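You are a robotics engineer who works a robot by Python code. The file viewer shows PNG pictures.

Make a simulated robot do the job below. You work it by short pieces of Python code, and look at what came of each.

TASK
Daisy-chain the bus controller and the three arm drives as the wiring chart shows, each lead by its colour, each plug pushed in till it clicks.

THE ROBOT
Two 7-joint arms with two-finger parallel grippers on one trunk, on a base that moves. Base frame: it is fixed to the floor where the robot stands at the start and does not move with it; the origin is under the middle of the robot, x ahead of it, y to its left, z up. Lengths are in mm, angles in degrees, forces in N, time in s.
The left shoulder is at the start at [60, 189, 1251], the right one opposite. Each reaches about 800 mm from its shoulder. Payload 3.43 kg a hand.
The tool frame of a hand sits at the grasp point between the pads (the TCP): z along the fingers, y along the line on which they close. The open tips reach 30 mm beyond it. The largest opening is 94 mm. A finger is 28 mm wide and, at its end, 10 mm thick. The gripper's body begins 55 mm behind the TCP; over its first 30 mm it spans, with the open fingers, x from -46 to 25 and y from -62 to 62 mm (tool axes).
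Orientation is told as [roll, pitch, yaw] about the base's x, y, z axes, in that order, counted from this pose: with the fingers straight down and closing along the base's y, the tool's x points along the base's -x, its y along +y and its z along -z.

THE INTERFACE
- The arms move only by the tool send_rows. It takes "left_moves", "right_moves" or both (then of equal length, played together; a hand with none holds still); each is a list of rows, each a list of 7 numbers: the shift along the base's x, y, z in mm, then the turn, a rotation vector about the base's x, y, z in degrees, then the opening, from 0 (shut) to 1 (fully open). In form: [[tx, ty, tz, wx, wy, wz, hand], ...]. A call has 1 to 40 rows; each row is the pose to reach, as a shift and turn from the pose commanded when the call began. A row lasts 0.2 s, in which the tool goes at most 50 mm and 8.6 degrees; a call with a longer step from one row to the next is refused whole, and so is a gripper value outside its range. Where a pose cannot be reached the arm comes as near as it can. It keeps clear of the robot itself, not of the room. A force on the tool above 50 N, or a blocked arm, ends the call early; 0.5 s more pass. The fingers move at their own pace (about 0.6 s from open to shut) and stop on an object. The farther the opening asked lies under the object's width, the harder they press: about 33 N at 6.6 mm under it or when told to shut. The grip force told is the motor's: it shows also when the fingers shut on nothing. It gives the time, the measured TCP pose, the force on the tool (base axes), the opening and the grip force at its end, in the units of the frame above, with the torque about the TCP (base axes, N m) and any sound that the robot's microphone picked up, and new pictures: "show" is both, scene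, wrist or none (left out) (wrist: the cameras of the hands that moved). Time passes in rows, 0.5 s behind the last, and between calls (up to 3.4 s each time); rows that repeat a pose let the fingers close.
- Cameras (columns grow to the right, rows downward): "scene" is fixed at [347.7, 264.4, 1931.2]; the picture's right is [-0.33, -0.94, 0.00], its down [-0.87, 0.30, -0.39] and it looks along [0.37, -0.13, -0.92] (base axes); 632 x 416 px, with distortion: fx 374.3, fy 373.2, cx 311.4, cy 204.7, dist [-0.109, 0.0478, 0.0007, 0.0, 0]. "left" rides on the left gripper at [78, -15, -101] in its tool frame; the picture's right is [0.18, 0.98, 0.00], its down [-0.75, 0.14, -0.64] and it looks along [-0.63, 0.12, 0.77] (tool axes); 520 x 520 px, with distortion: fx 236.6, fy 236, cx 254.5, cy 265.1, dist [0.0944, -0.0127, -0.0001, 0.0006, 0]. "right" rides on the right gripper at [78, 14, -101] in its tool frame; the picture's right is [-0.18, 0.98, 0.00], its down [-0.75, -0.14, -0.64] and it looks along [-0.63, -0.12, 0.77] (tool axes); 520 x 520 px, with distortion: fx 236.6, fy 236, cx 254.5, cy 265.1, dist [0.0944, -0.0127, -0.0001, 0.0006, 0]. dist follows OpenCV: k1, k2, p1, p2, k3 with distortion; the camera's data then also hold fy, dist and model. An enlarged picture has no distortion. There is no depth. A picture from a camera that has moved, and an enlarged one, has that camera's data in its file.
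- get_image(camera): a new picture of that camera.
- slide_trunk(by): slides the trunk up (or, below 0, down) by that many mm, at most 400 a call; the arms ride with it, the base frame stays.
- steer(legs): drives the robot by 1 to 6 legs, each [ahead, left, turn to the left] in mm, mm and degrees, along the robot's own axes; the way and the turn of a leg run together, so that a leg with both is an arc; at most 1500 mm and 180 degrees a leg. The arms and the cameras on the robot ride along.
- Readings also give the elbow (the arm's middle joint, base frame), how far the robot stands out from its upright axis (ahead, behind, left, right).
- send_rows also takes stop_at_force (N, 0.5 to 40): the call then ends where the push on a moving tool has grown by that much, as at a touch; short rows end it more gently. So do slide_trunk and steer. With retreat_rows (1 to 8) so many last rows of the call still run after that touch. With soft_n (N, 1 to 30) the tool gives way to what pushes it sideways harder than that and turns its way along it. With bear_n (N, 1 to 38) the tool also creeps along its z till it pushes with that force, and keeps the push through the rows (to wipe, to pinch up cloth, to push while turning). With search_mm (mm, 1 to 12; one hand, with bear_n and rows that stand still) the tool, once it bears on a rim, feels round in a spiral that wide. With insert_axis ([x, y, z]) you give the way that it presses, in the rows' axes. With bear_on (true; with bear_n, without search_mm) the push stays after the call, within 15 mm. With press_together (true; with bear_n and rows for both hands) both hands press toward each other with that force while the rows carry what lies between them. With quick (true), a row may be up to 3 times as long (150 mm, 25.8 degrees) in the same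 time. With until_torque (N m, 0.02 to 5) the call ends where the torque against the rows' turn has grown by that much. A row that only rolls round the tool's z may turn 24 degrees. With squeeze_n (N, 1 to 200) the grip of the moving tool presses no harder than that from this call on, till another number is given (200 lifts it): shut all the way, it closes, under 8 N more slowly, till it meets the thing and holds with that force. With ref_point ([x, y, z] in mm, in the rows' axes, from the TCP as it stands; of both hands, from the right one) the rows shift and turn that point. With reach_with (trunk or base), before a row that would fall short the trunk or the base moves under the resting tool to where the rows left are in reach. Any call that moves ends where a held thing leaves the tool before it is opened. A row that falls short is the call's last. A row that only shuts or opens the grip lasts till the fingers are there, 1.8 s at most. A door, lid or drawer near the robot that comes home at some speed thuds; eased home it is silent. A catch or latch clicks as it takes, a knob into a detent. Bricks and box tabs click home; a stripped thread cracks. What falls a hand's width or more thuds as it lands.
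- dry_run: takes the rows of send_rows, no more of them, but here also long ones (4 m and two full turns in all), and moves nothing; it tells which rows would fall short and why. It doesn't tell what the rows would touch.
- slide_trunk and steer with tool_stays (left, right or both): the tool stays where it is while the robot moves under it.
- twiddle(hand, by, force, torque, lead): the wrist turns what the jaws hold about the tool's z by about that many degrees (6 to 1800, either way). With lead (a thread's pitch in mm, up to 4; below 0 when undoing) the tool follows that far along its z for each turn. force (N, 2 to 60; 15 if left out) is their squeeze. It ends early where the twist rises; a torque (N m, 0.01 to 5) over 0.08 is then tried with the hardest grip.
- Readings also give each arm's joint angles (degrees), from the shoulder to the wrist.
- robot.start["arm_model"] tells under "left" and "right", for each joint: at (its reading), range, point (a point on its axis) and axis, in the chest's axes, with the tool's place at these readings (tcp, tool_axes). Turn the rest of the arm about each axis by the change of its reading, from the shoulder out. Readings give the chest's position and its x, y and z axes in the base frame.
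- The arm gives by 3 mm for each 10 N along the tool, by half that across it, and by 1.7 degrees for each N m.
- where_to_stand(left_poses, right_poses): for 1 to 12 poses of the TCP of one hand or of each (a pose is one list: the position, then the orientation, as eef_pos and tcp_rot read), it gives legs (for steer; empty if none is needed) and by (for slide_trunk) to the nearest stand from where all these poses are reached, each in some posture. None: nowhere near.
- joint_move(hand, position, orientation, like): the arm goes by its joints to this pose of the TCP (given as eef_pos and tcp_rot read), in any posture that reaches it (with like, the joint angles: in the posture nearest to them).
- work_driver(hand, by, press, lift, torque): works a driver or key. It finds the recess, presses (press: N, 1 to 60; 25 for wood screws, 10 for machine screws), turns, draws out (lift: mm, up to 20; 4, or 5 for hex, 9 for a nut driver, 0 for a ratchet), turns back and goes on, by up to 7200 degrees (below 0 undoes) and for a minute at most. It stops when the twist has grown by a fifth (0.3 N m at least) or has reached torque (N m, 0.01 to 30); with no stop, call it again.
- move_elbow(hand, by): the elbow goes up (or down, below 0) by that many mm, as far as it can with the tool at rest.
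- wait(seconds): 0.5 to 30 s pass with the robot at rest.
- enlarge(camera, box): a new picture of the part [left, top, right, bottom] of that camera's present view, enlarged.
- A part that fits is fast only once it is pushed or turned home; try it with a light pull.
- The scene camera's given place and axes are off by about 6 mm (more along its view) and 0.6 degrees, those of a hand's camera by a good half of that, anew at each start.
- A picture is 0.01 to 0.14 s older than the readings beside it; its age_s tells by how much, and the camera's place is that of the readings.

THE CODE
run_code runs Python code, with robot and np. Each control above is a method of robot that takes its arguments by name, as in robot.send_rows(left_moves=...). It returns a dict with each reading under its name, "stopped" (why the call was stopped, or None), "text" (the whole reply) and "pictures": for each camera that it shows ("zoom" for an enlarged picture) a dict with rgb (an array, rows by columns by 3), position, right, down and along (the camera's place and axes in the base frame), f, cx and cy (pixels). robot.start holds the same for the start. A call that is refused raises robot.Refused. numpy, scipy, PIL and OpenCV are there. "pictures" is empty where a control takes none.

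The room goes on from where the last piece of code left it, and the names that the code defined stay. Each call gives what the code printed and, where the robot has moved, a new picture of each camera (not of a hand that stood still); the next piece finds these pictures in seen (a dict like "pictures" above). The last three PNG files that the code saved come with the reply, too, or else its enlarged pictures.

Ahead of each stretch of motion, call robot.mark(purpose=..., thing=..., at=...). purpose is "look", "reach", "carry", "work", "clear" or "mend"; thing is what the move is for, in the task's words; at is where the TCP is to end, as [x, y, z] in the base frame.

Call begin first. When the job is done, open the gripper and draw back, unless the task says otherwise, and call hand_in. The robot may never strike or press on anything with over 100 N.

Request:
begin()

```text
The code runs in /workdir/runs/start0.
clock: 0.0
left_eef_pos: [374.8, 176.5, 1131.3]
left_tcp_rot: [0.0, 0.0, 0.0]
left_wrist_force: [-0.2, 0.5, -1.2]
left_torque: [0.01, 0.01, 0.0]
left_gripper_width: 94.2
left_finger_force: 0.1
left_joint angles: [-2.1, 9.3, 16.2, 118.3, 0.0, 36.2, 2.1]
left_elbow: [185.2, 186.9, 1538.3]
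right_eef_pos: [345.1, -406.9, 1124.8]
right_tcp_rot: [-0.1, 0.0, 0.0]
right_wrist_force: [-0.4, -0.2, 0.1]
right_torque: [-0.03, 0.0, 0.02]
right_gripper_width: 93.9
right_finger_force: 0.1
right_joint angles: [37.3, 17.4, 13.9, 109.6, 0.0, 39.0, -37.3]
right_elbow: [186.0, -286.1, 1518.7]
trunk travel left (down, up): [-823.0, 167.0]
robot x, y, heading: [-3.8, 5.4, 0.1]
stands out: [420.0, 230.0, 256.0, 468.0]
chest position: [1.3, -0.8, 1250.2]
chest axes: [[1.0, 0.0, -0.0011], [0.0, 1.0, 0.0006], [0.0011, -0.0006, 1.0]]
at 0 s; pictures: scene, right, left
```

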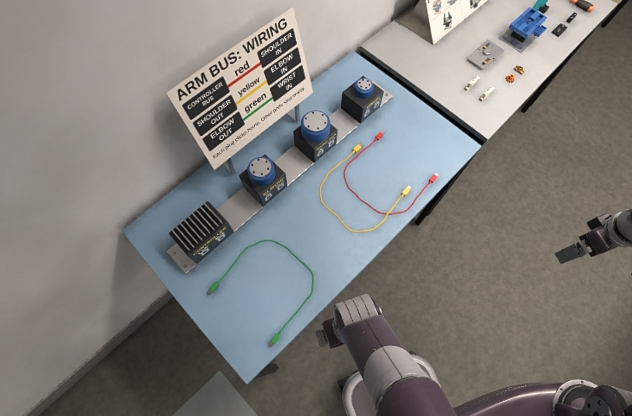

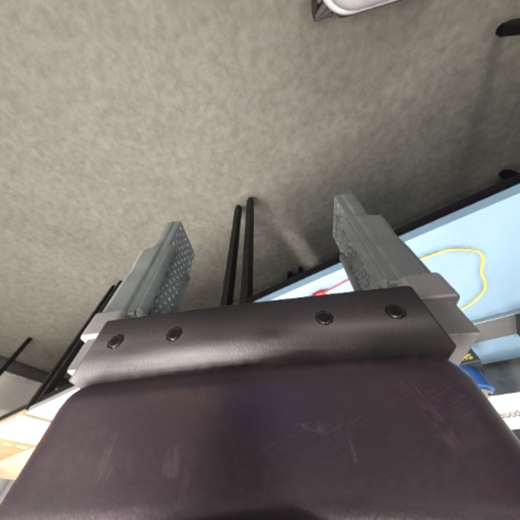

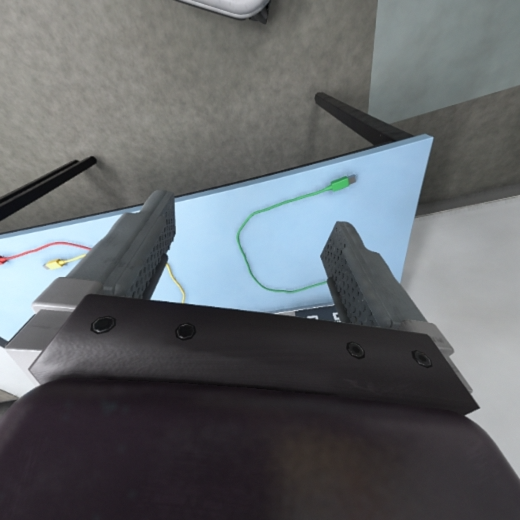

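```python
from PIL import Image
import cv2
def sv(p,name):
    Image.fromarray(p['rgb']).save(name)
print(robot.start.keys())
print(robot.start['arm_model'])
for k,v in robot.start['pictures'].items():
    print(k,{a:b for a,b in v.items() if a!='rgb'})
r=robot.enlarge(camera='scene',box=[150,0,330,180]); sv(r['pictures']['zoom'],'a.png')
print(r['text']); print({a:b for a,b in r['pictures']['zoom'].items() if a!='rgb'}, r['pictures']['zoom']['rgb'].shape)
r=robot.enlarge(camera='scene',box=[160,140,300,280]); sv(r['pictures']['zoom'],'b.png')
r=robot.enlarge(camera='scene',box=[280,60,410,190]); sv(r['pictures']['zoom'],'c.png')
```

```text
dict_keys(['stopped', 'text', 'clock', 'left_eef_pos', 'left_tcp_rot', 'left_wrist_force', 'left_torque', 'left_gripper_width', 'left_finger_force', 'left_joint angles', 'left_elbow', 'right_eef_pos', 'right_tcp_rot', 'right_wrist_force', 'right_torque', 'right_gripper_width', 'right_finger_force', 'right_joint angles', 'right_elbow', 'trunk travel left (down, up)', 'robot x, y, heading', 'stands out', 'chest position', 'chest axes', 'pictures', 'arm_model'])
{'left': {'at': [-2.15, 9.29, 16.23, 118.26, 0.03, 36.16, 2.12], 'range': [[-129.0, 129.0], [-18.0, 155.0], [-26.0, 95.0], [2.0, 147.0], [-164.0, 164.0], [-115.0, 55.0], [-172.0, 172.0]], 'point': [[58.7, 189.6, -99.6], [58.6, 189.6, 0.4], [84.0, 188.8, 157.1], [183.5, 185.1, 285.5], [262.6, 182.1, 236.2], [371.4, 177.9, 88.0], [371.5, 177.9, 18.0]], 'axis': [[-0.0011, 0.0006, 1.0], [0.0375, 0.9993, -0.0006], [0.0375, 0.9993, -0.0006], [0.0375, 0.9993, -0.0006], [-0.5913, 0.0227, 0.8061], [0.0371, 0.9993, -0.0009], [-0.0021, 0.001, 1.0]], 'slides': [False, False, False, False, False, False, False], 'tcp': [371.8, 177.7, -117.0], 'tool_axes': [[-1.0, 0.0001, -0.0021], [0.0001, 1.0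, -0.001], [0.0021, -0.001, -1.0]]}, 'right': {'at': [37.32, 17.37, 13.91, 109.61, -0.02, 38.96, -37.3], 'range': [[-129.0, 129.0], [-18.0, 155.0], [-26.0, 95.0], [2.0, 147.0], [-164.0, 164.0], [-115.0, 55.0], [-172.0, 172.0]], 'point': [[58.7, -188.1, -99.4], [58.6, -188.0, 0.6], [96.1, -216.7, 152.2], [185.1, -284.6, 270.0], [250.0, -334.0, 224.8], [342.4, -404.4, 82.2], [342.6, -404.6, 12.2]], 'axis': [[0.0011, -0.0006, -1.0], [0.6062, 0.7953, 0.0002], [0.6062, 0.7953, 0.0002], [0.6062, 0.7953, 0.0002], [0.5025, -0.3829, -0.7752], [0.606, 0.7955, -0.0001], [0.003, -0.0024, -1.0]], 'slides': [False, False, False, False, False, False, False], 'tcp': [343.0, -404.9, -122.8], 'tool_axes': [[-1.0, 0.0, -0.003], [0.0, 1.0, -0.0024], [0.003, -0.0024, -1.0]]}}
scene {'position': array([ 347.7,  264.4, 1931.2]), 'right': array([-0.3306, -0.9438,  0.    ]), 'down': array([-0.8679,  0.304 , -0.393 ]), 'along': array([ 0.3709, -0.1299, -0.9195]), 'f': 374.3, 'cx': 311.4, 'cy': 204.7, 'fy': 373.2, 'dist': array([-0.109 ,  0.0478,  0.0007,  0.    ,  0.    ]), 'model': 'radial', 'age_s': 0.11}
right {'position': array([ 268.1, -390.7, 1226.9]), 'right': array([1.847e-01, 9.828e-01, 9.000e-04]), 'down': array([ 0.7543, -0.1423,  0.6408]), 'along': array([ 0.6299, -0.1177, -0.7677]), 'f': 236.6, 'cx': 254.5, 'cy': 265.1, 'fy': 236.0, 'dist': array([ 0.0944, -0.0127, -0.0001,  0.0006,  0.    ]), 'model': 'radial', 'age_s': 0.036}
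left {'position': array([ 296.1,  161.8, 1233.5]), 'right': array([-1.856e-01,  9.826e-01,  2.000e-04]), 'down': array([0.7527, 0.142 , 0.6428]), 'along': array([ 0.6316,  0.1195, -0.766 ]), 'f': 236.6, 'cx': 254.5, 'cy': 265.1, 'fy': 236.0, 'dist': array([ 0.0944, -0.0127, -0.0001,  0.0006,  0.    ]), 'model': 'radial', 'age_s': 0.045}
2.18 times; it has an f, cx and cy of its own
{'position': array([ 347.7,  264.4, 1931.2]), 'right': array([-0.3306, -0.9438,  0.    ]), 'down': array([-0.8679,  0.304 , -0.393 ]), 'along': array([ 0.3709, -0.1299, -0.9195]), 'f': 815.8, 'cx': 479.2, 'cy': 469.0, 'age_s': 0.11} (415, 632, 3)
at 0 s; pictures: a.png, b.png, c.png
```

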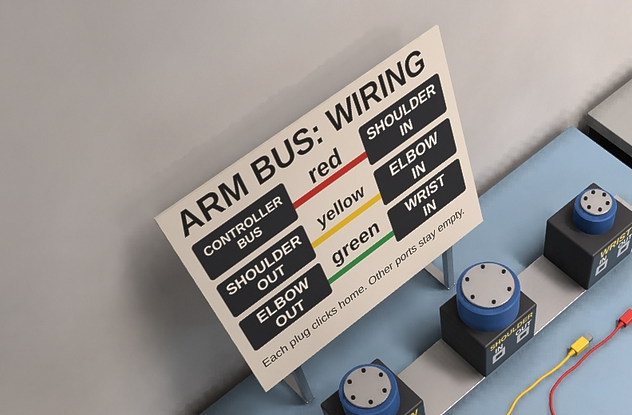

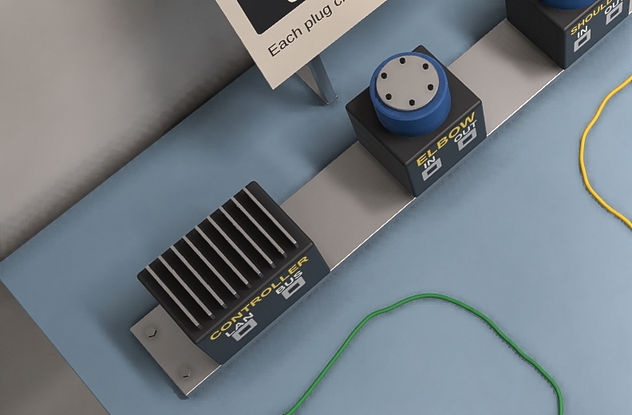

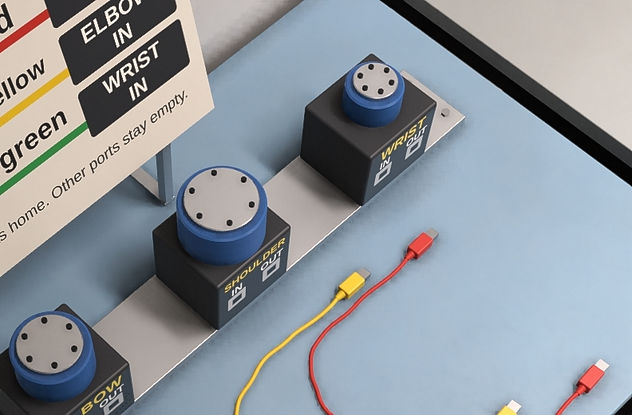

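```python
def zoom(cam,c,w,name=None,h=None):
    h=h or (w*416/632 if cam=='scene' else w)
    r=robot.enlarge(camera=cam,box=[c[0]-w/2,c[1]-h/2,c[0]+w/2,c[1]+h/2]); p=r['pictures']['zoom']
    if name: sv(p,name)
    return p
Z={}
Z['g1']=zoom('scene',(213,288),70)
Z['g2']=zoom('scene',(274,340),70)
Z['yr1']=zoom('scene',(368,143),70)
Z['yr2']=zoom('scene',(420,185),70)
def grid(ps,name,n=2):
    ims=[p['rgb'] if isinstance(p,dict) else p for p in ps]
    H=max(i.shape[0] for i in ims);W=max(i.shape[1] for i in ims)
    rows=(len(ims)+n-1)//n
    o=np.zeros((H*rows,W*n,3),np.uint8)
    for k,i in enumerate(ims):
        o[(k//n)*H:(k//n)*H+i.shape[0],(k%n)*W:(k%n)*W+i.shape[1]]=i
    Image.fromarray(o).save(name)
grid([Z[k] for k in ['g1','g2','yr1','yr2']],'a.png')
Z['c']=zoom('scene',(208,245),70)
Z['e']=zoom('scene',(270,188),70)
Z['s']=zoom('scene',(322,145),70)
Z['w']=zoom('scene',(368,105),70)
grid([Z[k] for k in 'cesw'],'b.png')
for k,v in Z.items(): print(k,v['f'],v['cx'],v['cy'],v['rgb'].shape)
Z['lg']=zoom('left',(342,184),70,'c.png')
```

```text
g1 3236.5 1180.6 -526.1 (415, 632, 3)
g2 3195.7 642.4 -970.3 (415, 632, 3)
yr1 3296.5 -187.9 757.4 (415, 632, 3)
yr2 3280.3 -648.2 384.0 (415, 632, 3)
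c 3276.3 1232.5 -151.1 (415, 632, 3)
e 3352.6 688.6 358.5 (415, 632, 3)
s 3327.4 221.1 742.7 (415, 632, 3)
w 3236.5 -181.1 1083.8 (415, 632, 3)
at 0 s; pictures: a.png, b.png, c.png
```

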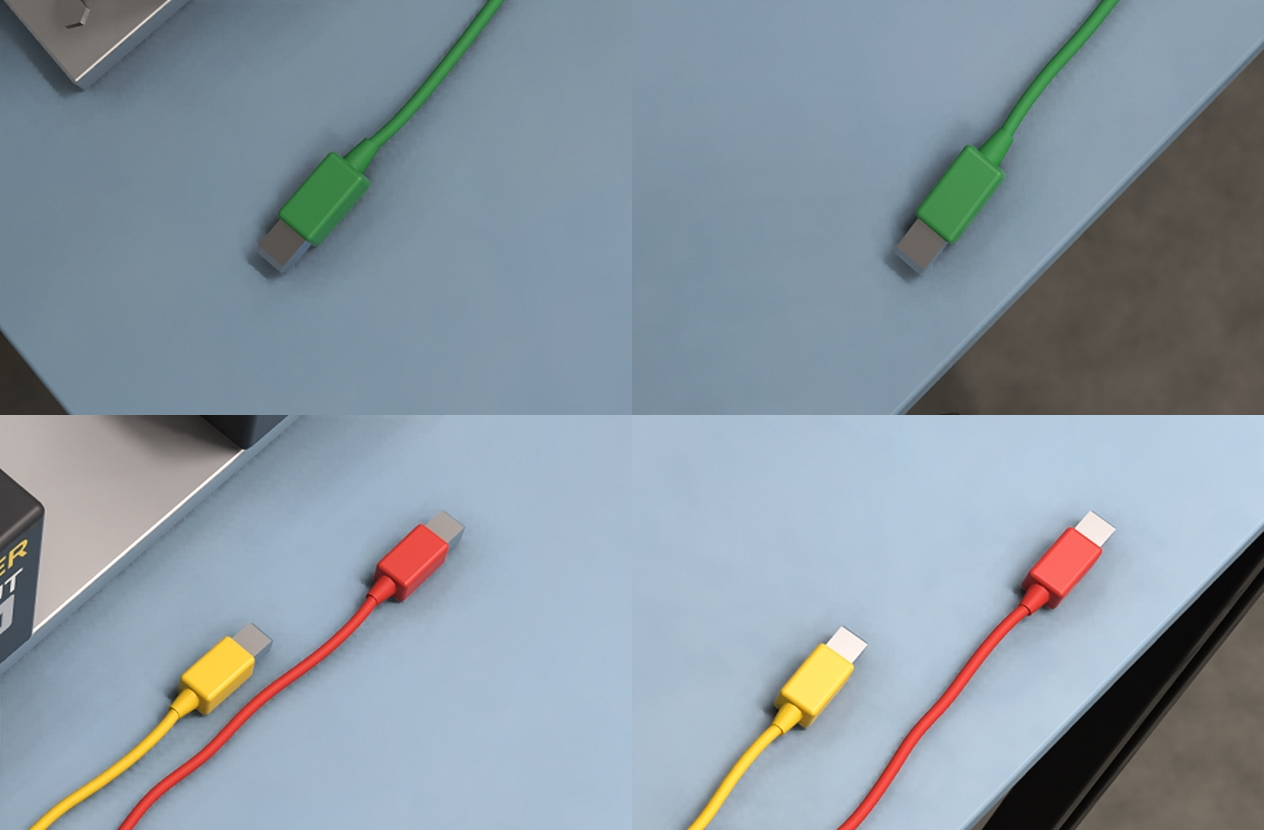

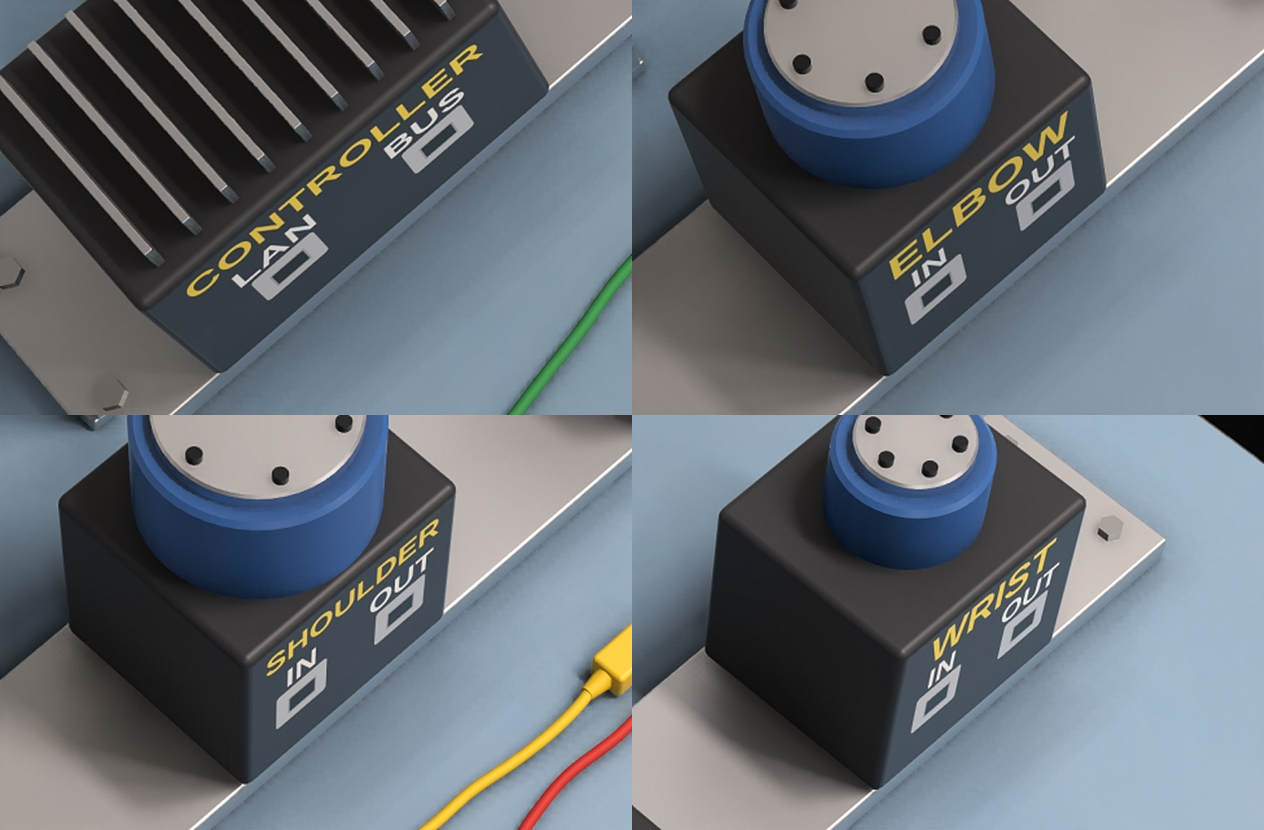

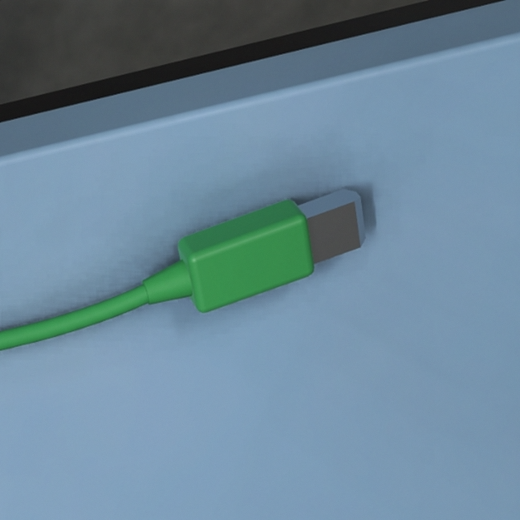

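```python
from scipy.spatial.transform import Rotation as Rot
from scipy.optimize import least_squares
np.set_printoptions(precision=2,suppress=True,linewidth=150)
def ray(p,uv):
    u,v=uv
    if 'dist' in p and p.get('dist') is not None:
        K=np.array([[p['f'],0,p['cx']],[0,p.get('fy',p['f']),p['cy']],[0,0,1]])
        x,y=cv2.undistortPointsIter(np.array([[[u,v]]],float),K,np.array(p['dist'],float),None,None,(3,100,1e-9))[0,0]
    else:
        x=(u-p['cx'])/p['f'];y=(v-p['cy'])/p.get('fy',p['f'])
    d=np.array(p['right'])*x+np.array(p['down'])*y+np.array(p['along'])
    return np.array(p['position'],float),d/np.linalg.norm(d)
def proj(p,X):
    X=np.atleast_2d(np.array(X,float))-p['position']
    c=np.stack([X@p['right'],X@p['down'],X@p['along']],1)
    x=c[:,0]/c[:,2];y=c[:,1]/c[:,2]
    if p.get('dist') is not None:
        k1,k2,p1,p2,k3=p['dist'];r2=x*x+y*y;s=1+k1*r2+k2*r2*r2+k3*r2**3
        x,y=x*s+2*p1*x*y+p2*(r2+2*x*x),y*s+p1*(r2+2*y*y)+2*p2*x*y
    return np.stack([p['cx']+p['f']*x,p['cy']+p.get('fy',p['f'])*y],1).squeeze()
def onz(p,uv,z):
    o,d=ray(p,uv);return o+d*(z-o[2])/d[2]
def tri(obs):
    A=np.zeros((3,3));b=np.zeros(3);R=[ray(p,uv) for p,uv in obs]
    for o,d in R:
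        M=np.eye(3)-np.outer(d,d);A+=M;b+=M@o
    X=np.linalg.solve(A,b)
    return X,[round(float(np.linalg.norm(np.cross(X-o,d))),2) for o,d in R]
S0=robot.start['pictures']
print(tri([(S0['scene'],(246,383)),(S0['left'],(433,138))]))
print(tri([(Z['g2'],(920-632,272)),(Z['lg'],(355,202))]))
Z['ly']=zoom('left',(35,262),70)
Z['ry']=zoom('right',(320,293),70)
Z['ry2']=zoom('right',(450,270),140)
Z['lc']=zoom('left',(315,310),70)
grid([Z[k] for k in ['ly','ry','ry2','lc']],'a.png')
Z['all']=zoom('scene',(305,220),500,'b.png')
```

```text
(array([348.22, 457.08, 798.68]), [4.53, 4.53])
(array([418.72, 363.77, 802.72]), [3.23, 3.23])
at 0 s; pictures: a.png, b.png
```

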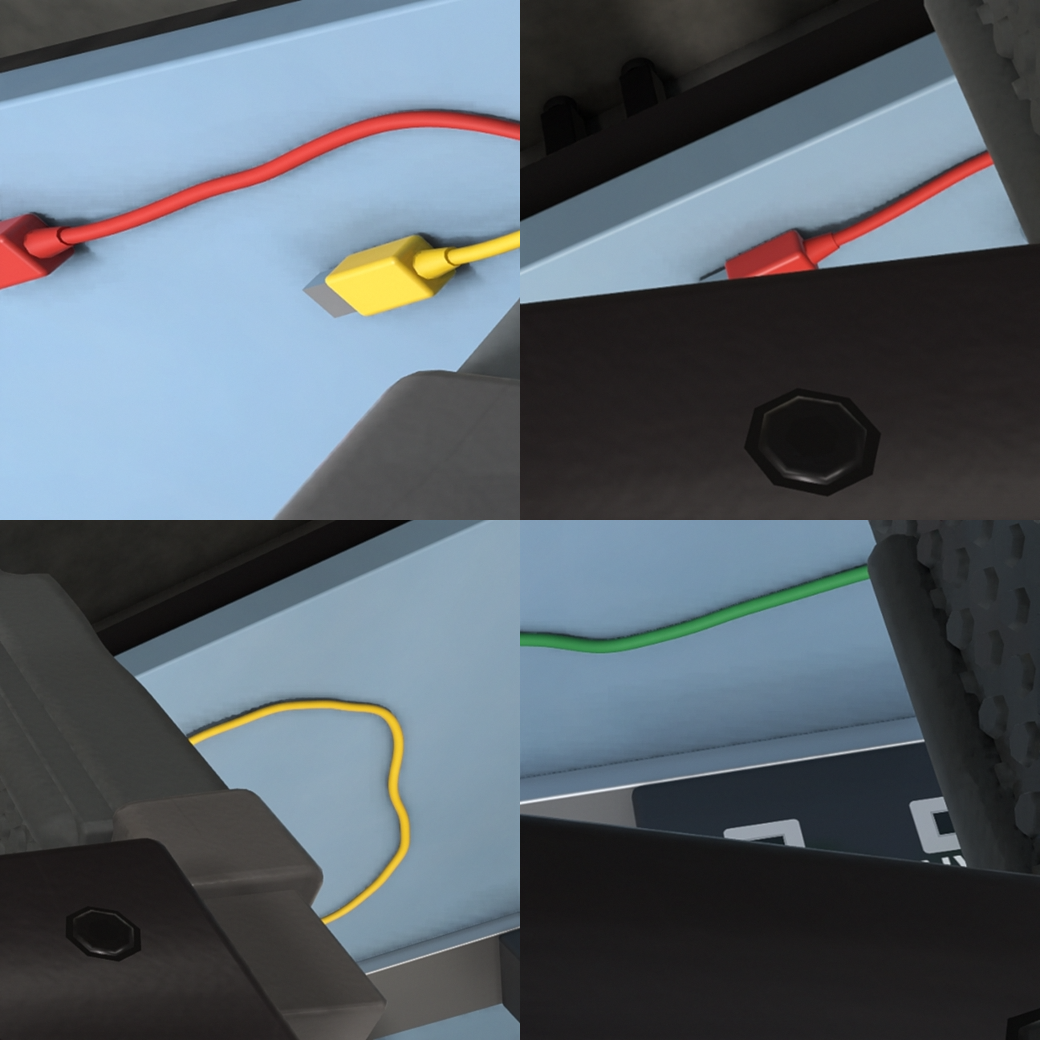

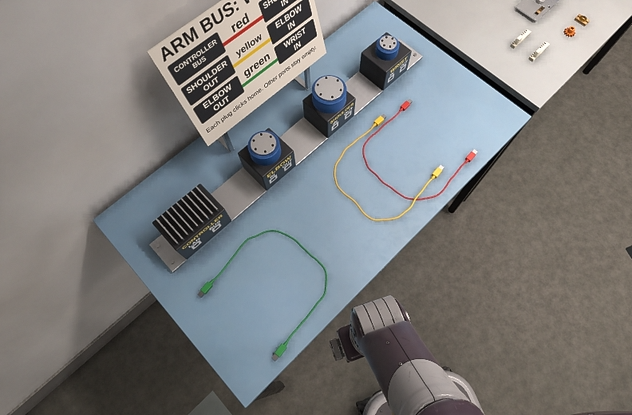

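```python
print('boot end yellow2',tri([(Z['yr2'],(779-632,728-415)),(Z['ly'],(452,259))]))
print('boot end red2',tri([(Z['yr2'],(1026-632,610-415)),(Z['ly'],(64,236))]), tri([(Z['yr2'],(1026-632,610-415)),(Z['ry'],(836-520,239))]),tri([(Z['ly'],(64,236)),(Z['ry'],(836-520,239))]))
print('boot end green2',tri([(Z['g2'],(1006-632,133)),(Z['lg'],(146,291))]))
zt=795
for n,uv in dict(c1=(246,383),c2=(124,231),c3=(482,145),c4=(354,52)).items(): print(n,onz(S0['scene'],uv,zt))
def P(k,uv,z): return onz(Z[k],uv,z)
print('g1',P('g1',(270,255),zt+9),P('g1',(296,229),zt+12),P('g1',(350,167),zt+12),P('g1',(373,143),zt+6))
print('g2',P('g2',(907-632,261),zt+9),P('g2',(934-632,227),zt+12),P('g2',(987-632,159),zt+12))
print('y1',P('yr1',(262,632-415),zt+9),P('yr1',(243,645-415),zt+12),P('yr1',(192,689-415),zt+12))
print('r1',P('yr1',(454,519-415),zt+9),P('yr1',(436,533-415),zt+12),P('yr1',(390,577-415),zt+12))
print('y2',P('yr2',(855-632,635-415),zt+9),P('yr2',(838-632,654-415),zt+12),P('yr2',(794-632,702-415),zt+12))
print('r2',P('yr2',(1103-632,519-415),zt+9),P('yr2',(1087-632,537-415),zt+12),P('yr2',(1043-632,584-415),zt+12))
print('rail top front',P('g1',(77,80),zt+10),P('w',(1164-632,540-415),zt+10))
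for k,a,b in [('c',(220,372),(549,90)),('e',(888-632,375),(1106-632,187)),('s',(246,784-415),(443,613-415)),('w',(877-632,789-415),(1053-632,636-415))]:
    print(k,P(k,a,zt+10),P(k,b,zt+10),np.linalg.norm(P(k,a,zt+10)-P(k,b,zt+10)))
# top-down map
def topmap(p,z,xr=(300,1150),yr=(-400,650),s=1.0):
    xs=np.arange(xr[1],xr[0],-1/s);ys=np.arange(yr[1],yr[0],-1/s)
    X,Y=np.meshgrid(xs,ys,indexing='ij')
    uv=proj(p,np.stack([X.ravel(),Y.ravel(),np.full(X.size,z)],1)).reshape(X.shape+(2,)).astype(np.float32)
    return cv2.remap(p['rgb'],uv[...,0],uv[...,1],cv2.INTER_CUBIC)
Image.fromarray(topmap(Z['all'],zt)).save('a.png')
```

```text
boot end yellow2 (array([ 732.73, -195.77,  792.36]), [3.98, 3.98])
boot end red2 (array([ 745.03, -307.46,  793.58]), [5.53, 5.53]) (array([ 740.11, -292.89,  802.36]), [6.57, 6.57]) (array([ 722.59, -291.95,  812.14]), [0.57, 0.57])
boot end green2 (array([451.5 , 325.08, 795.06]), [3.57, 3.57])
c1 [352.67 456.77 795.  ]
c2 [920.91 716.4  795.  ]
c3 [ 824.65 -560.24  795.  ]
c4 [1392.61 -286.53  795.  ]
g1 [630.47 496.66 804.  ] [635.39 485.62 807.  ] [649.99 463.12 807.  ] [657.11 454.64 801.  ]
g2 [426.12 365.17 804.  ] [433.01 353.48 807.  ] [447.47 330.69 807.  ]
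y1 [ 964.71 -142.34  804.  ] [ 959.97 -131.81  807.  ] [ 947.8  -105.06  807.  ]
r1 [ 988.65 -236.43  804.  ] [ 983.17 -225.52  807.  ] [ 970.   -199.66  807.  ]
y2 [ 756.68 -231.35  804.  ] [ 750.43 -220.49  807.  ] [ 737.64 -196.23  807.  ]
r2 [ 770.34 -343.58  804.  ] [ 764.2  -332.56  807.  ] [ 751.52 -307.39  807.  ]
rail top front [711.83 546.61 805.  ] [1126.25 -335.68  805.  ]
c [731.22 505.53 805.  ] [794.18 370.52 805.  ] 148.97050755586847
e [847.94 256.31 805.  ] [894.22 157.92 805.  ] 108.73103237257499
s [947.1   44.26 805.  ] [994.22 -55.1  805.  ] 109.96758833163432
w [1047.38 -169.19  805.  ] [1095.2  -269.89  805.  ] 111.47333668483199
at 0 s; pictures: a.png
```

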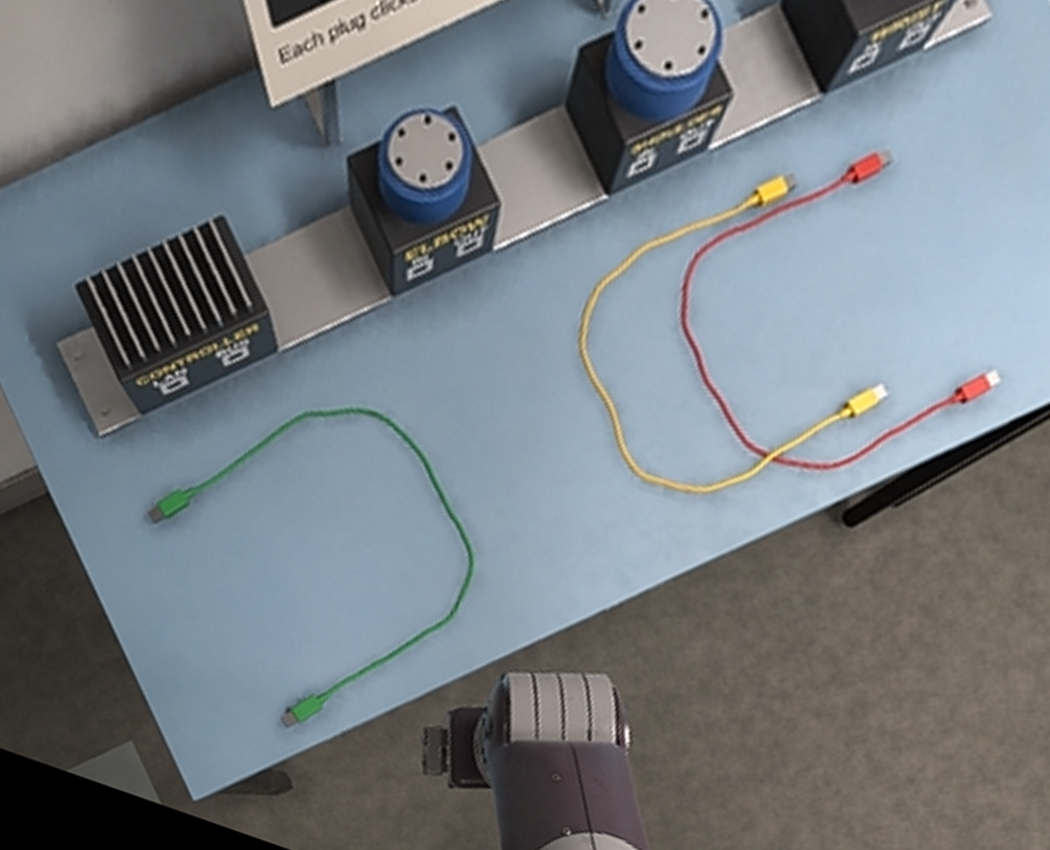

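```python
Z['rf1']=zoom('right',(160,265),130)
Z['rf2']=zoom('right',(370,245),130)
Z['lf1']=zoom('left',(135,245),130)
Z['lf2']=zoom('left',(360,270),130)
grid([Z[k] for k in ['rf1','rf2','lf1','lf2']],'a.png')
Z['sr']=zoom('scene',(590,240),84)
Z['sl']=zoom('scene',(360,340),130)
Z['sb']=zoom('scene',(520,350),200)
Z['lb']=zoom('left',(260,110),220)
grid([Z[k] for k in ['sr','sl','sb','lb']],'b.png')
for z in (0,100,200,300):
    print(z,onz(S0['left'],(250,20),z),onz(S0['right'],(335,14),z))
print(onz(S0['left'],(318,97),0),onz(S0['left'],(93,160),0),onz(S0['right'],(250,199),0))
```

```text
0 [215.27 130.39   0.  ] [ 223.1  -101.39    0.  ]
100 [221.83 132.94 100.  ] [ 226.77 -124.97  100.  ]
200 [228.38 135.49 200.  ] [ 230.43 -148.55  200.  ]
300 [234.93 138.03 300.  ] [ 234.1  -172.13  300.  ]
[369.84 443.2    0.  ] [ 810.95 -525.84    0.  ] [ 808.56 -516.17    0.  ]
at 0 s; pictures: a.png, b.png
```

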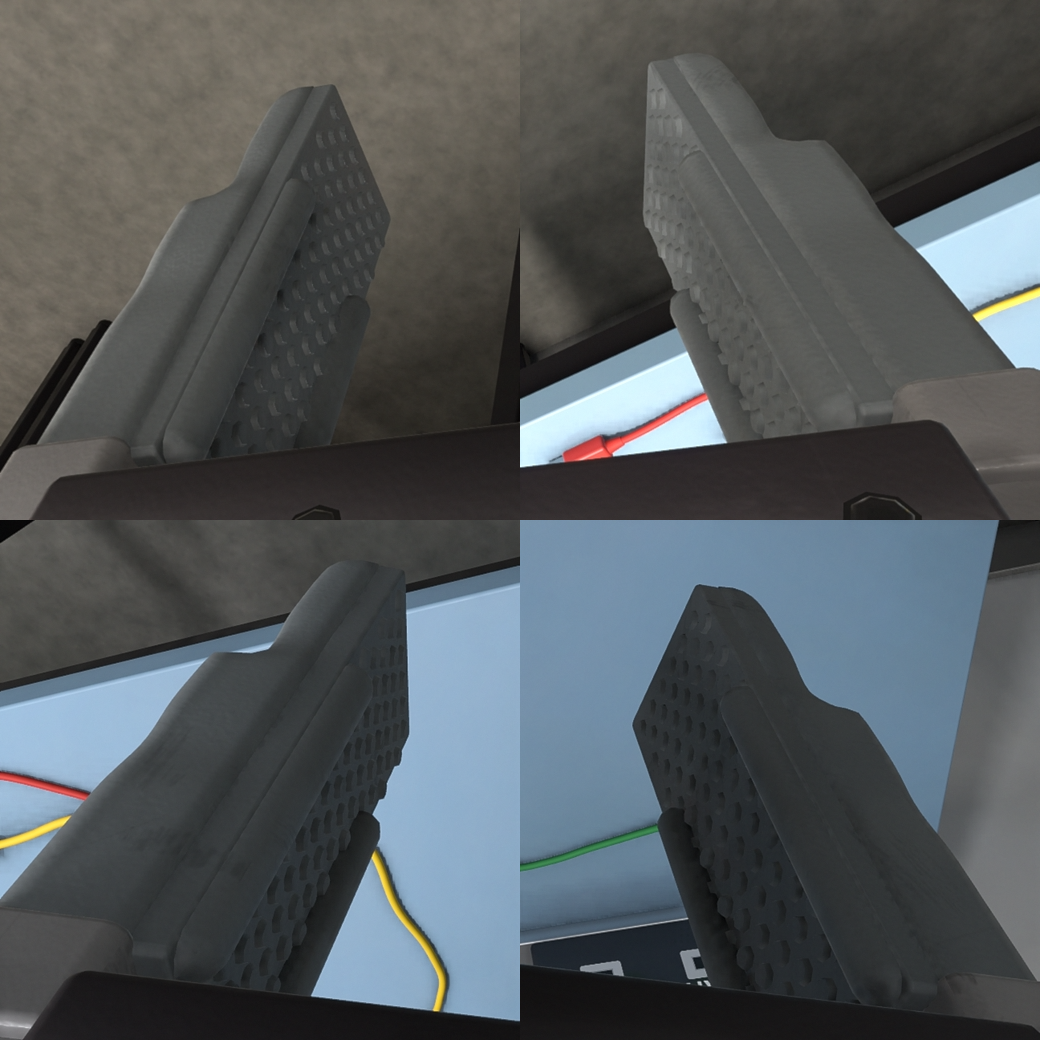

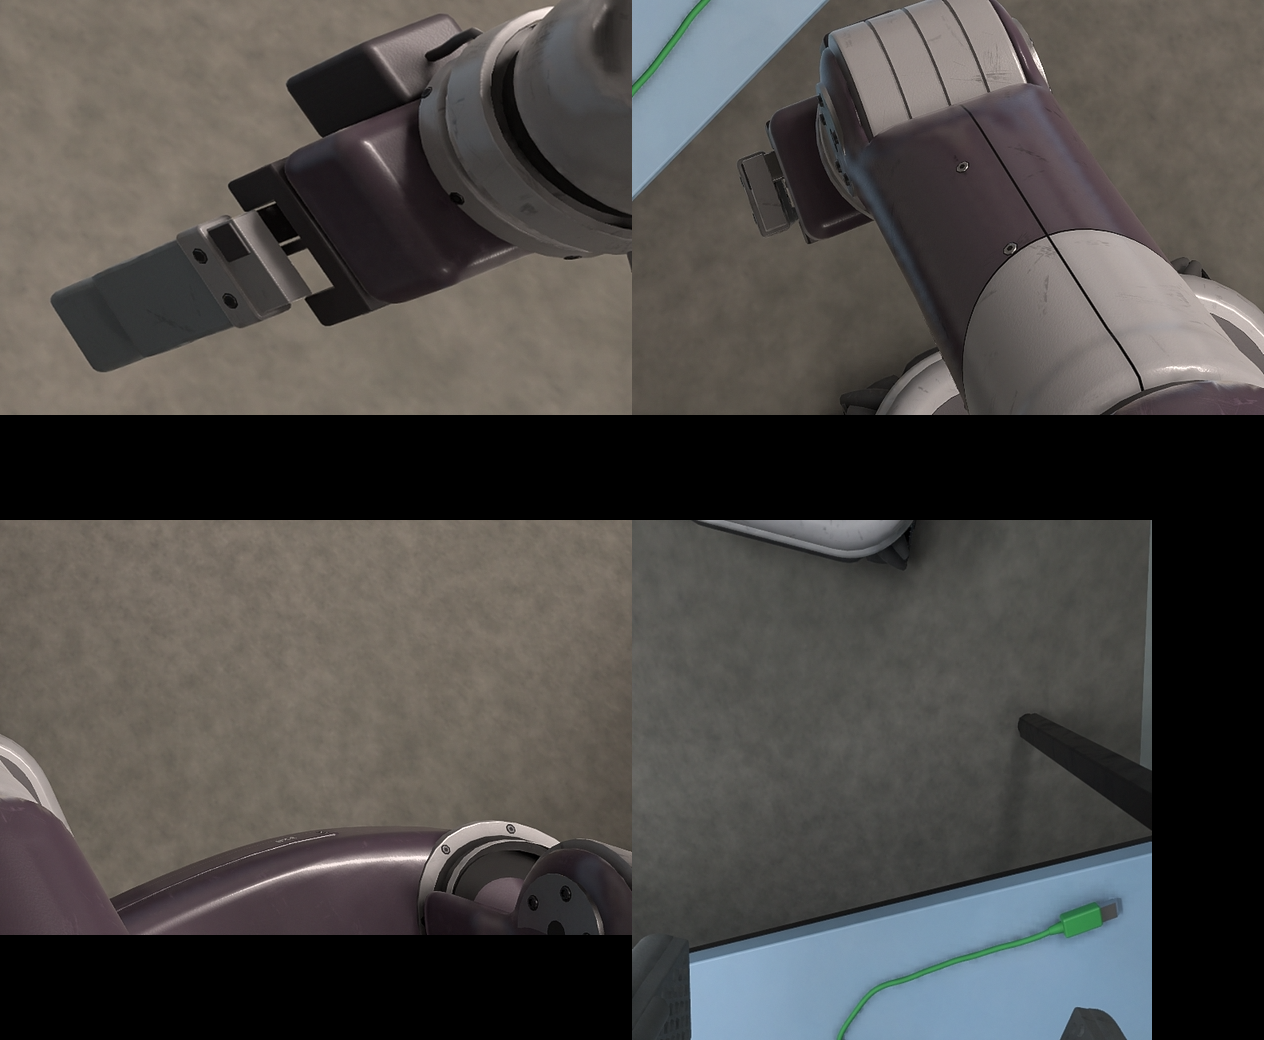

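```python
R0=np.diag([-1.,1,-1])
def Rt(rpy): return Rot.from_euler('xyz',rpy,degrees=True).as_matrix()@R0
def rpy_of(R): return Rot.from_matrix(R@R0.T).as_euler('xyz',degrees=True)
st=robot.start
def totool(p,r,h):
    R=Rt(r[h+'_tcp_rot']);t=np.array(r[h+'_eef_pos'])
    q=dict(p);q['position']=R.T@(p['position']-t)
    for k in('right','down','along'): q[k]=R.T@p[k]
    return q
def onplane(p,uv,n,d):
    o,v=ray(p,uv);n=np.array(n,float);return o+v*(d-o@n)/(v@n)
for k,h,uvs in [('rf1','right',[(333,85),(392,219)]),('rf2','right',[(650-520,62),(643-520,216)]),('lf1','left',[(405,570-520),(409,729-520)]),('lf2','left',[(698-520,585-520),(632-520,724-520)])]:
    q=totool(Z[k],st,h);print(k,q['position'],q['along'],[onplane(q,uv,[0,0,1],30) for uv in uvs])
AM=st['arm_model']
def fk(h,q,full=False):
    m=AM[h];T=np.eye(4);pts=[]
    for i in range(7):
        a=np.array(m['axis'][i]);p=np.array(m['point'][i]);a=a/np.linalg.norm(a)
        pts.append(T[:3,:3]@p+T[:3,3])
        R=Rot.from_rotvec(a*np.radians(q[i]-m['at'][i])).as_matrix()
        M=np.eye(4);M[:3,:3]=R;M[:3,3]=p-R@p;T=T@M
    P_=T[:3,:3]@np.array(m['tcp'])+T[:3,3];R_=T[:3,:3]@np.array(m['tool_axes']).T
    return (P_,R_,np.array(pts)) if full else (P_,R_)
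def ik(h,P_,R_,q0=None,marg=3):
    m=AM[h];lo,hi=np.array(m['range']).T
    q0=np.array(m['at'] if q0 is None else q0,float)
    def f(q):
        p,R=fk(h,q);return np.r_[p-P_,200*Rot.from_matrix(R@R_.T).as_rotvec(),0.01*(q-q0)]
    s=least_squares(f,np.clip(q0,lo+marg+.1,hi-marg-.1),bounds=(lo+marg,hi-marg),max_nfev=60)
    return s.x,np.linalg.norm(s.fun[:6])
TH=25.15
U=np.array([np.cos(np.radians(TH)),np.sin(np.radians(TH)),0]);V=np.array([-U[1],U[0],0]);EZ=np.array([0,0,1.])
def W(u,v,z): return U*u+V*v+EZ*z
def T(X): X=np.array(X);return np.stack([X@U,X@V,X@EZ],-1)
for k,n,uv in [('c','LAN',(290,266)),('c','BUS',(437,140)),('e','EIN',(935-632,289)),('e','EOUT',(1045-632,195)),('s','SIN',(301,694-415)),('s','SOUT',(399,611-415)),('w','WIN',(935-632,700-415)),('w','WOUT',(1021-632,626-415))]:
    print(n,T(onplane(Z[k],uv,U,876.5)))
print('top',T(onplane(Z['s'],(247,667-415),U,876.5)),T(onplane(Z['c'],(143,308),U,876.5)),T(onplane(Z['s'],(61,505-415),V,-361.7)))
tasks=[('y1','left',(814,-511,802),-90),('EIN','left',(860,-155,835),0),('y2','right',(585,-504,802),-88),('SOUT','right',(860,-444,835),0),('r1','left',(794,-607,802),-90),('BUS','left',(860,40,835),0),('r2','right',(600,-490,802),-110),('SIN','right',(860,-389,835),0),('g1','left',(782,157,802),97),('WIN','left',(860,-625,835),0),('g2','left',(600,-60,802),105),('EOUT','left',(860,-209,835),0)]
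def test(us,vs,zc,tilt=25):
    print('stand',us,vs,zc)
    for n,h,g,yaw in tasks:
        R=Rt([0,-tilt,yaw]);p=np.array(g)-R[:,2]*28-np.array([us,vs,zc])
        q,e=ik(h,p,R);print(' ',n,h,np.round(q),round(e,1))
test(290,-460,1150)
```

```text
rf1 [  77.     16.02 -102.13] [-0.63 -0.12  0.77] [array([ 12.39, -42.83,  30.  ]), array([-14.45, -42.75,  30.  ])]
rf2 [  77.     16.02 -102.13] [-0.63 -0.12  0.77] [array([11.44, 51.04, 30.  ]), array([-15.19,  50.58,  30.  ])]
lf1 [  78.7  -14.7 -102.2] [-0.63  0.12  0.77] [array([ 14.57, -49.32,  30.  ]), array([-12.71, -49.37,  30.  ])]
lf2 [  78.7  -14.7 -102.2] [-0.63  0.12  0.77] [array([14.56, 49.77, 30.  ]), array([-13.55,  49.5 ,  30.  ])]
LAN [876.5  105.24 837.67]
BUS [876.5   40.39 837.76]
EIN [ 876.5  -156.06  838.15]
EOUT [ 876.5  -209.48  838.02]
SIN [ 876.5  -391.88  837.13]
SOUT [ 876.5  -445.23  836.42]
WIN [ 876.5  -628.1   836.93]
WOUT [ 876.5  -681.17  837.22]
top [ 876.5  -362.5   890.09] [876.5  147.45 892.  ] [ 973.93 -361.7   891.34]
stand 290 -460 1150
  y1 left [ -17.   60.   25.   59.   43.   37. -108.] 0.0
  EIN left [ 16.  62.  -6. 101. -77.  -7.  63.] 0.1
  y2 right [-46.  53.  12. 112. 139. -27.  -5.] 0.0
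  SOUT right [-26.  65.  -4.  90. 120. -12. -97.] 0.0
  r1 left [-28.  65.  19.  56.  41.  35. -95.] 0.0
  BUS left [ 37.  64.  15.  58.  34.  27. -65.] 0.0
  r2 right [-41.  55.  12. 101. 160. -36. -10.] 0.0
  SIN right [ -32.   68.   -3.   81.  135.  -18. -107.] 0.0
  g1 left [ 37.  83.   1.  44. -32.  44.  82.] 0.0
  WIN left [-41.  74.   5.  51. -29.  34.  63.] 0.0
  g2 left [ 23.  49.  17. 117.  76. -26.   7.] 0.0
  EOUT left [  8.  59.  -0. 101. -42.  -5.  34.] 0.0
at 0 s; pictures: none, as the robot has not moved
```

```python
def ik(h,P_,R_,q0=None,marg=3):
    m=AM[h];lo,hi=np.array(m['range']).T
    q0=np.array(m['at'] if q0 is None else q0,float);w=np.array([0.001,.01,.01,.01,.0005,.001,.0005])
    def f(q):
        p,R=fk(h,q);return np.r_[p-P_,200*Rot.from_matrix(R@R_.T).as_rotvec(),w*(q-q0)]
    s=least_squares(f,np.clip(q0,lo+marg+.1,hi-marg-.1),bounds=(lo+marg,hi-marg),max_nfev=100)
    return s.x,np.linalg.norm(s.fun[:6])
for a in [(270,-450,1100),(250,-450,1030),(270,-450,1000)]: test(*a,tilt=20)
def pose(g,yaw,tilt=20):
    R=Rt([0,-tilt,yaw+TH]);p=W(*g)-R[:,2]*28;return [float(x) for x in np.r_[p,0,-tilt,yaw+TH]]
r=robot.where_to_stand(left_poses=[pose(g,y) for n,h,g,y in tasks if h=='left'],right_poses=[pose(g,y) for n,h,g,y in tasks if h=='right']);print(r['text'])
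for z in (1100,1150): print('chest front',onz(Z['sb'],(330,828-520),z))
```

```text
stand 270 -450 1100
  y1 left [-19.  64.   6.  66.  30.  41. -93.] 0.0
  EIN left [ 13.  49.  12.  83.  15.  17. -27.] 0.0
  y2 right [-40.  36.  24. 110. 145. -28. -18.] 0.0
  SOUT right [-23.  54.   9.  75. -19.  24.  40.] 0.0
  r1 left [-30.  69.   3.  59.  26.  42. -79.] 0.0
  BUS left [ 34.  66.   2.  59.  18.  37. -47.] 0.0
  r2 right [-37.  44.  14. 106. 161. -35. -16.] 0.0
  SIN right [-29.  60.   6.  68. -19.  30.  44.] 0.0
  g1 left [ 36.  85. -12.  47. -22.  52.  73.] 1.0
  WIN left [-39.  81.  -6.  38. -16.  51.  47.] 0.0
  g2 left [ 23.  34.  26. 112. 105. -21. -25.] 0.0
  EOUT left [  6.  47.  13.  85.   8.  15. -14.] 0.0
stand 250 -450 1030
  y1 left [-19.  60.   3.  63.  25.  50. -87.] 0.0
  EIN left [ 13.  45.   8.  79.   9.  28. -20.] 0.0
  y2 right [-38.  27.  20. 111. 153. -38. -31.] 0.0
  SOUT right [-22.  51.   5.  71. -13.  35.  32.] 0.0
  r1 left [-29.  66.   0.  55.  22.  52. -74.] 0.0
  BUS left [ 32.  65.  -1.  53.  14.  48. -40.] 0.0
  r2 right [-36.  47. -12. 119. 161. -43. -19.] 7.2
  SIN right [-28.  57.   2.  64. -14.  41.  37.] 0.0
  g1 left [ 35.  76. -12.  52. -22.  52.  73.] 14.9
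  WIN left [-38.  76. -12.  46. -15.  52.  44.] 13.2
  g2 left [ 22.  25.  21. 113. -48.  27. 128.] 0.0
  EOUT left [  6.  43.   9.  82.   5.  26. -10.] 0.0
stand 270 -450 1000
  y1 left [-19.  52.   5.  70.  25.  49. -87.] 0.0
  EIN left [ 13.  38.   9.  84.   9.  29. -20.] 0.0
  y2 right [-40.  21.  19. 115. -24.  41. 149.] 0.0
  SOUT right [-23.  44.   6.  77. -13.  35.  33.] 0.0
  r1 left [-30.  58.   2.  62.  23.  50. -74.] 0.0
  BUS left [ 34.  57.   0.  59.  15.  47. -42.] 0.0
  r2 right [-37.  26.  17. 106. -14.  49. 158.] 0.0
  SIN right [-29.  50.   3.  69. -15.  41.  39.] 0.0
  g1 left [ 36.  70. -12.  59. -22.  52.  72.] 11.1
  WIN left [-39.  70. -12.  53. -15.  52.  46.] 10.5
  g2 left [ 23.  18.  21. 117. -45.  29. 123.] 0.0
  EOUT left [  6.  37.  10.  87.   5.  27. -10.] 0.0
legs: [[525.0, -225.0, 0.0], [0.0, 0.0, 30.0]]
by: -100.0
chest front [ 151.75 -139.51 1100.  ]
chest front [ 163.53 -115.22 1150.  ]
at 0 s; pictures: scene
```

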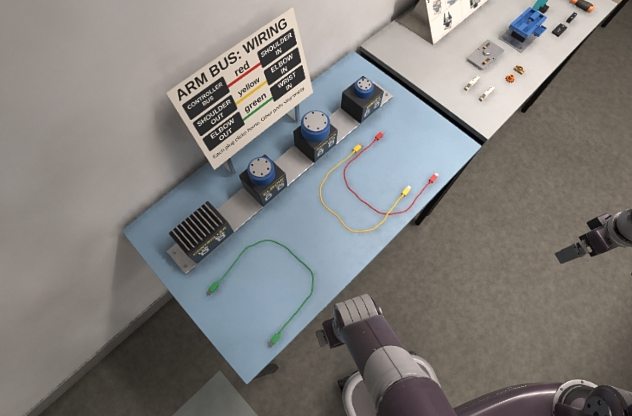

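```python
LOG=[]
def brief(r,h='left'):
    print('t',r['clock'],'stopped',r['stopped'],'| uvz',T(r[h+'_eef_pos']),'rot',r[h+'_tcp_rot'],'F(uvz)',T(r[h+'_wrist_force']),'w',r[h+'_gripper_width'],'gf',r[h+'_finger_force'],'q',r[h+'_joint angles'],'chest',T(r['chest position']))
tg=W(290,-460,0);a=np.radians(TH)/2
al=Rot.from_euler('z',-a).apply(tg)/(np.sin(a)/a)
robot.mark(purpose='reach',thing='yellow lead (stand at the bench)',at=W(663,-283,1131).tolist())
r=robot.steer(legs=[[float(al[0]),float(al[1]),TH]]);print(r['text']);brief(r)
RS=r
```

```text
clock: 3.6
left_eef_pos: [724.8, 29.1, 1132.2]
left_tcp_rot: [0.1, 0.1, 25.1]
left_wrist_force: [0.0, -0.3, 0.3]
left_torque: [-0.01, 0.03, -0.02]
left_gripper_width: 94.2
left_finger_force: 0.1
left_joint angles: [-2.2, 9.4, 16.2, 118.2, 0.0, 36.3, 2.2]
left_elbow: [548.8, -42.8, 1536.1]
right_eef_pos: [946.6, -509.4, 1125.5]
right_tcp_rot: [0.0, 0.0, 25.2]
right_wrist_force: [-0.4, 0.0, -0.7]
right_torque: [0.01, 0.0, -0.01]
right_gripper_width: 93.9
right_finger_force: 0.1
right_joint angles: [37.3, 17.5, 13.9, 109.6, 0.0, 39.0, -37.3]
right_elbow: [749.8, -468.8, 1517.0]
trunk travel left (down, up): [-823.0, 167.0]
robot x, y, heading: [456.1, -291.3, 25.1]
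stands out: [422.0, 258.0, 257.0, 469.0]
chest position: [462.0, -290.6, 1250.9]
chest axes: [[0.9048, 0.4259, -0.0018], [-0.4259, 0.9048, 0.0011], [0.0021, -0.0003, 1.0]]
t 3.6 stopped None | uvz [ 668.45 -281.69 1132.2 ] rot [0.1, 0.1, 25.1] F(uvz) [-0.13 -0.27  0.3 ] w 94.2 gf 0.1 q [-2.2, 9.4, 16.2, 118.2, 0.0, 36.3, 2.2] chest [ 294.7 -459.4 1250.9]
at 4 s; pictures: scene, right, left
```

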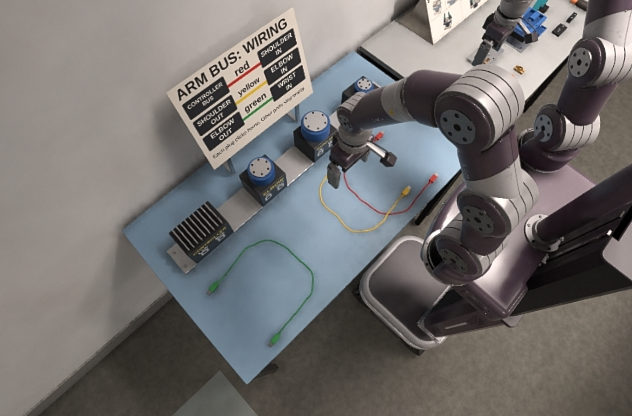

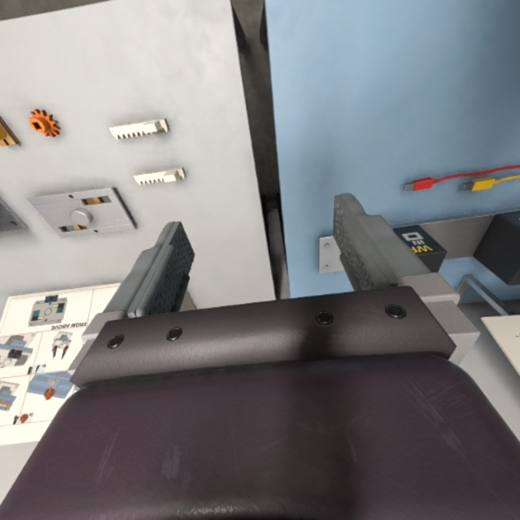

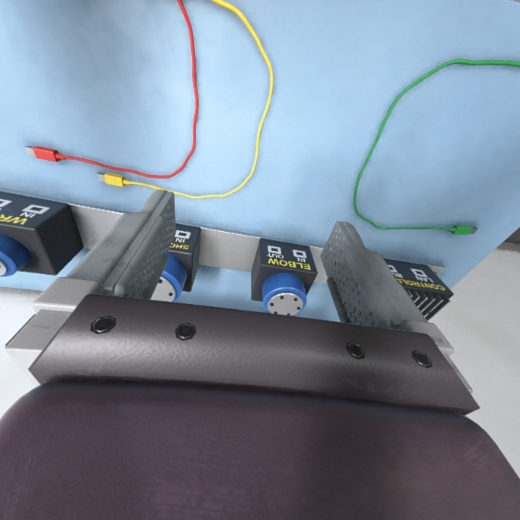

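```python
def zat(cam,uvz,w):
    p=robot.get_image(camera=cam)['pictures'][cam]
    c=proj(p,W(*uvz));H,Wd=p['rgb'].shape[:2];h=w*H/Wd
    c=np.clip(c,[w/2,h/2],[Wd-w/2,H-h/2])
    return zoom(cam,c,w)
PORT=dict(LAN=(876.5,105.2,837.5),BUS=(876.5,40.4,837.5),EIN=(876.5,-156,837.5),EOUT=(876.5,-209.5,837.5),SIN=(876.5,-391.9,837.5),SOUT=(876.5,-445.2,837.5),WIN=(876.5,-628.1,837.5))
A={}
for n in ['EIN','EOUT','SIN','WIN']: A[n]=zat('left',PORT[n],50)
A['y1']=zat('left',(814,-511,802),60);A['r1']=zat('left',(794,-607,802),60);A['g1']=zat('left',(782,157,802),60)
A['Ry1']=zat('right',(814,-511,802),60);A['Rr1']=zat('right',(794,-607,802),60);A['RWIN']=zat('right',PORT['WIN'],50)
A['BUS']=zat('left',(876,70,837),60)
grid([A[k] for k in ['EIN','EOUT','SIN','WIN']],'a.png')
grid([A[k] for k in ['y1','r1','g1','BUS']],'b.png')
grid([A[k] for k in ['Ry1','Rr1','RWIN']],'c.png')
print(totool(A['y1'],RS,'left')['position'],totool(A['Ry1'],RS,'right')['position'],totool(seen['left'],RS,'left')['position'])
```

```text
[ 78.24 -13.95 -99.89] [  78.45   14.37 -100.7 ] [ 78.24 -13.95 -99.89]
at 4 s; pictures: a.png, b.png, c.png
```

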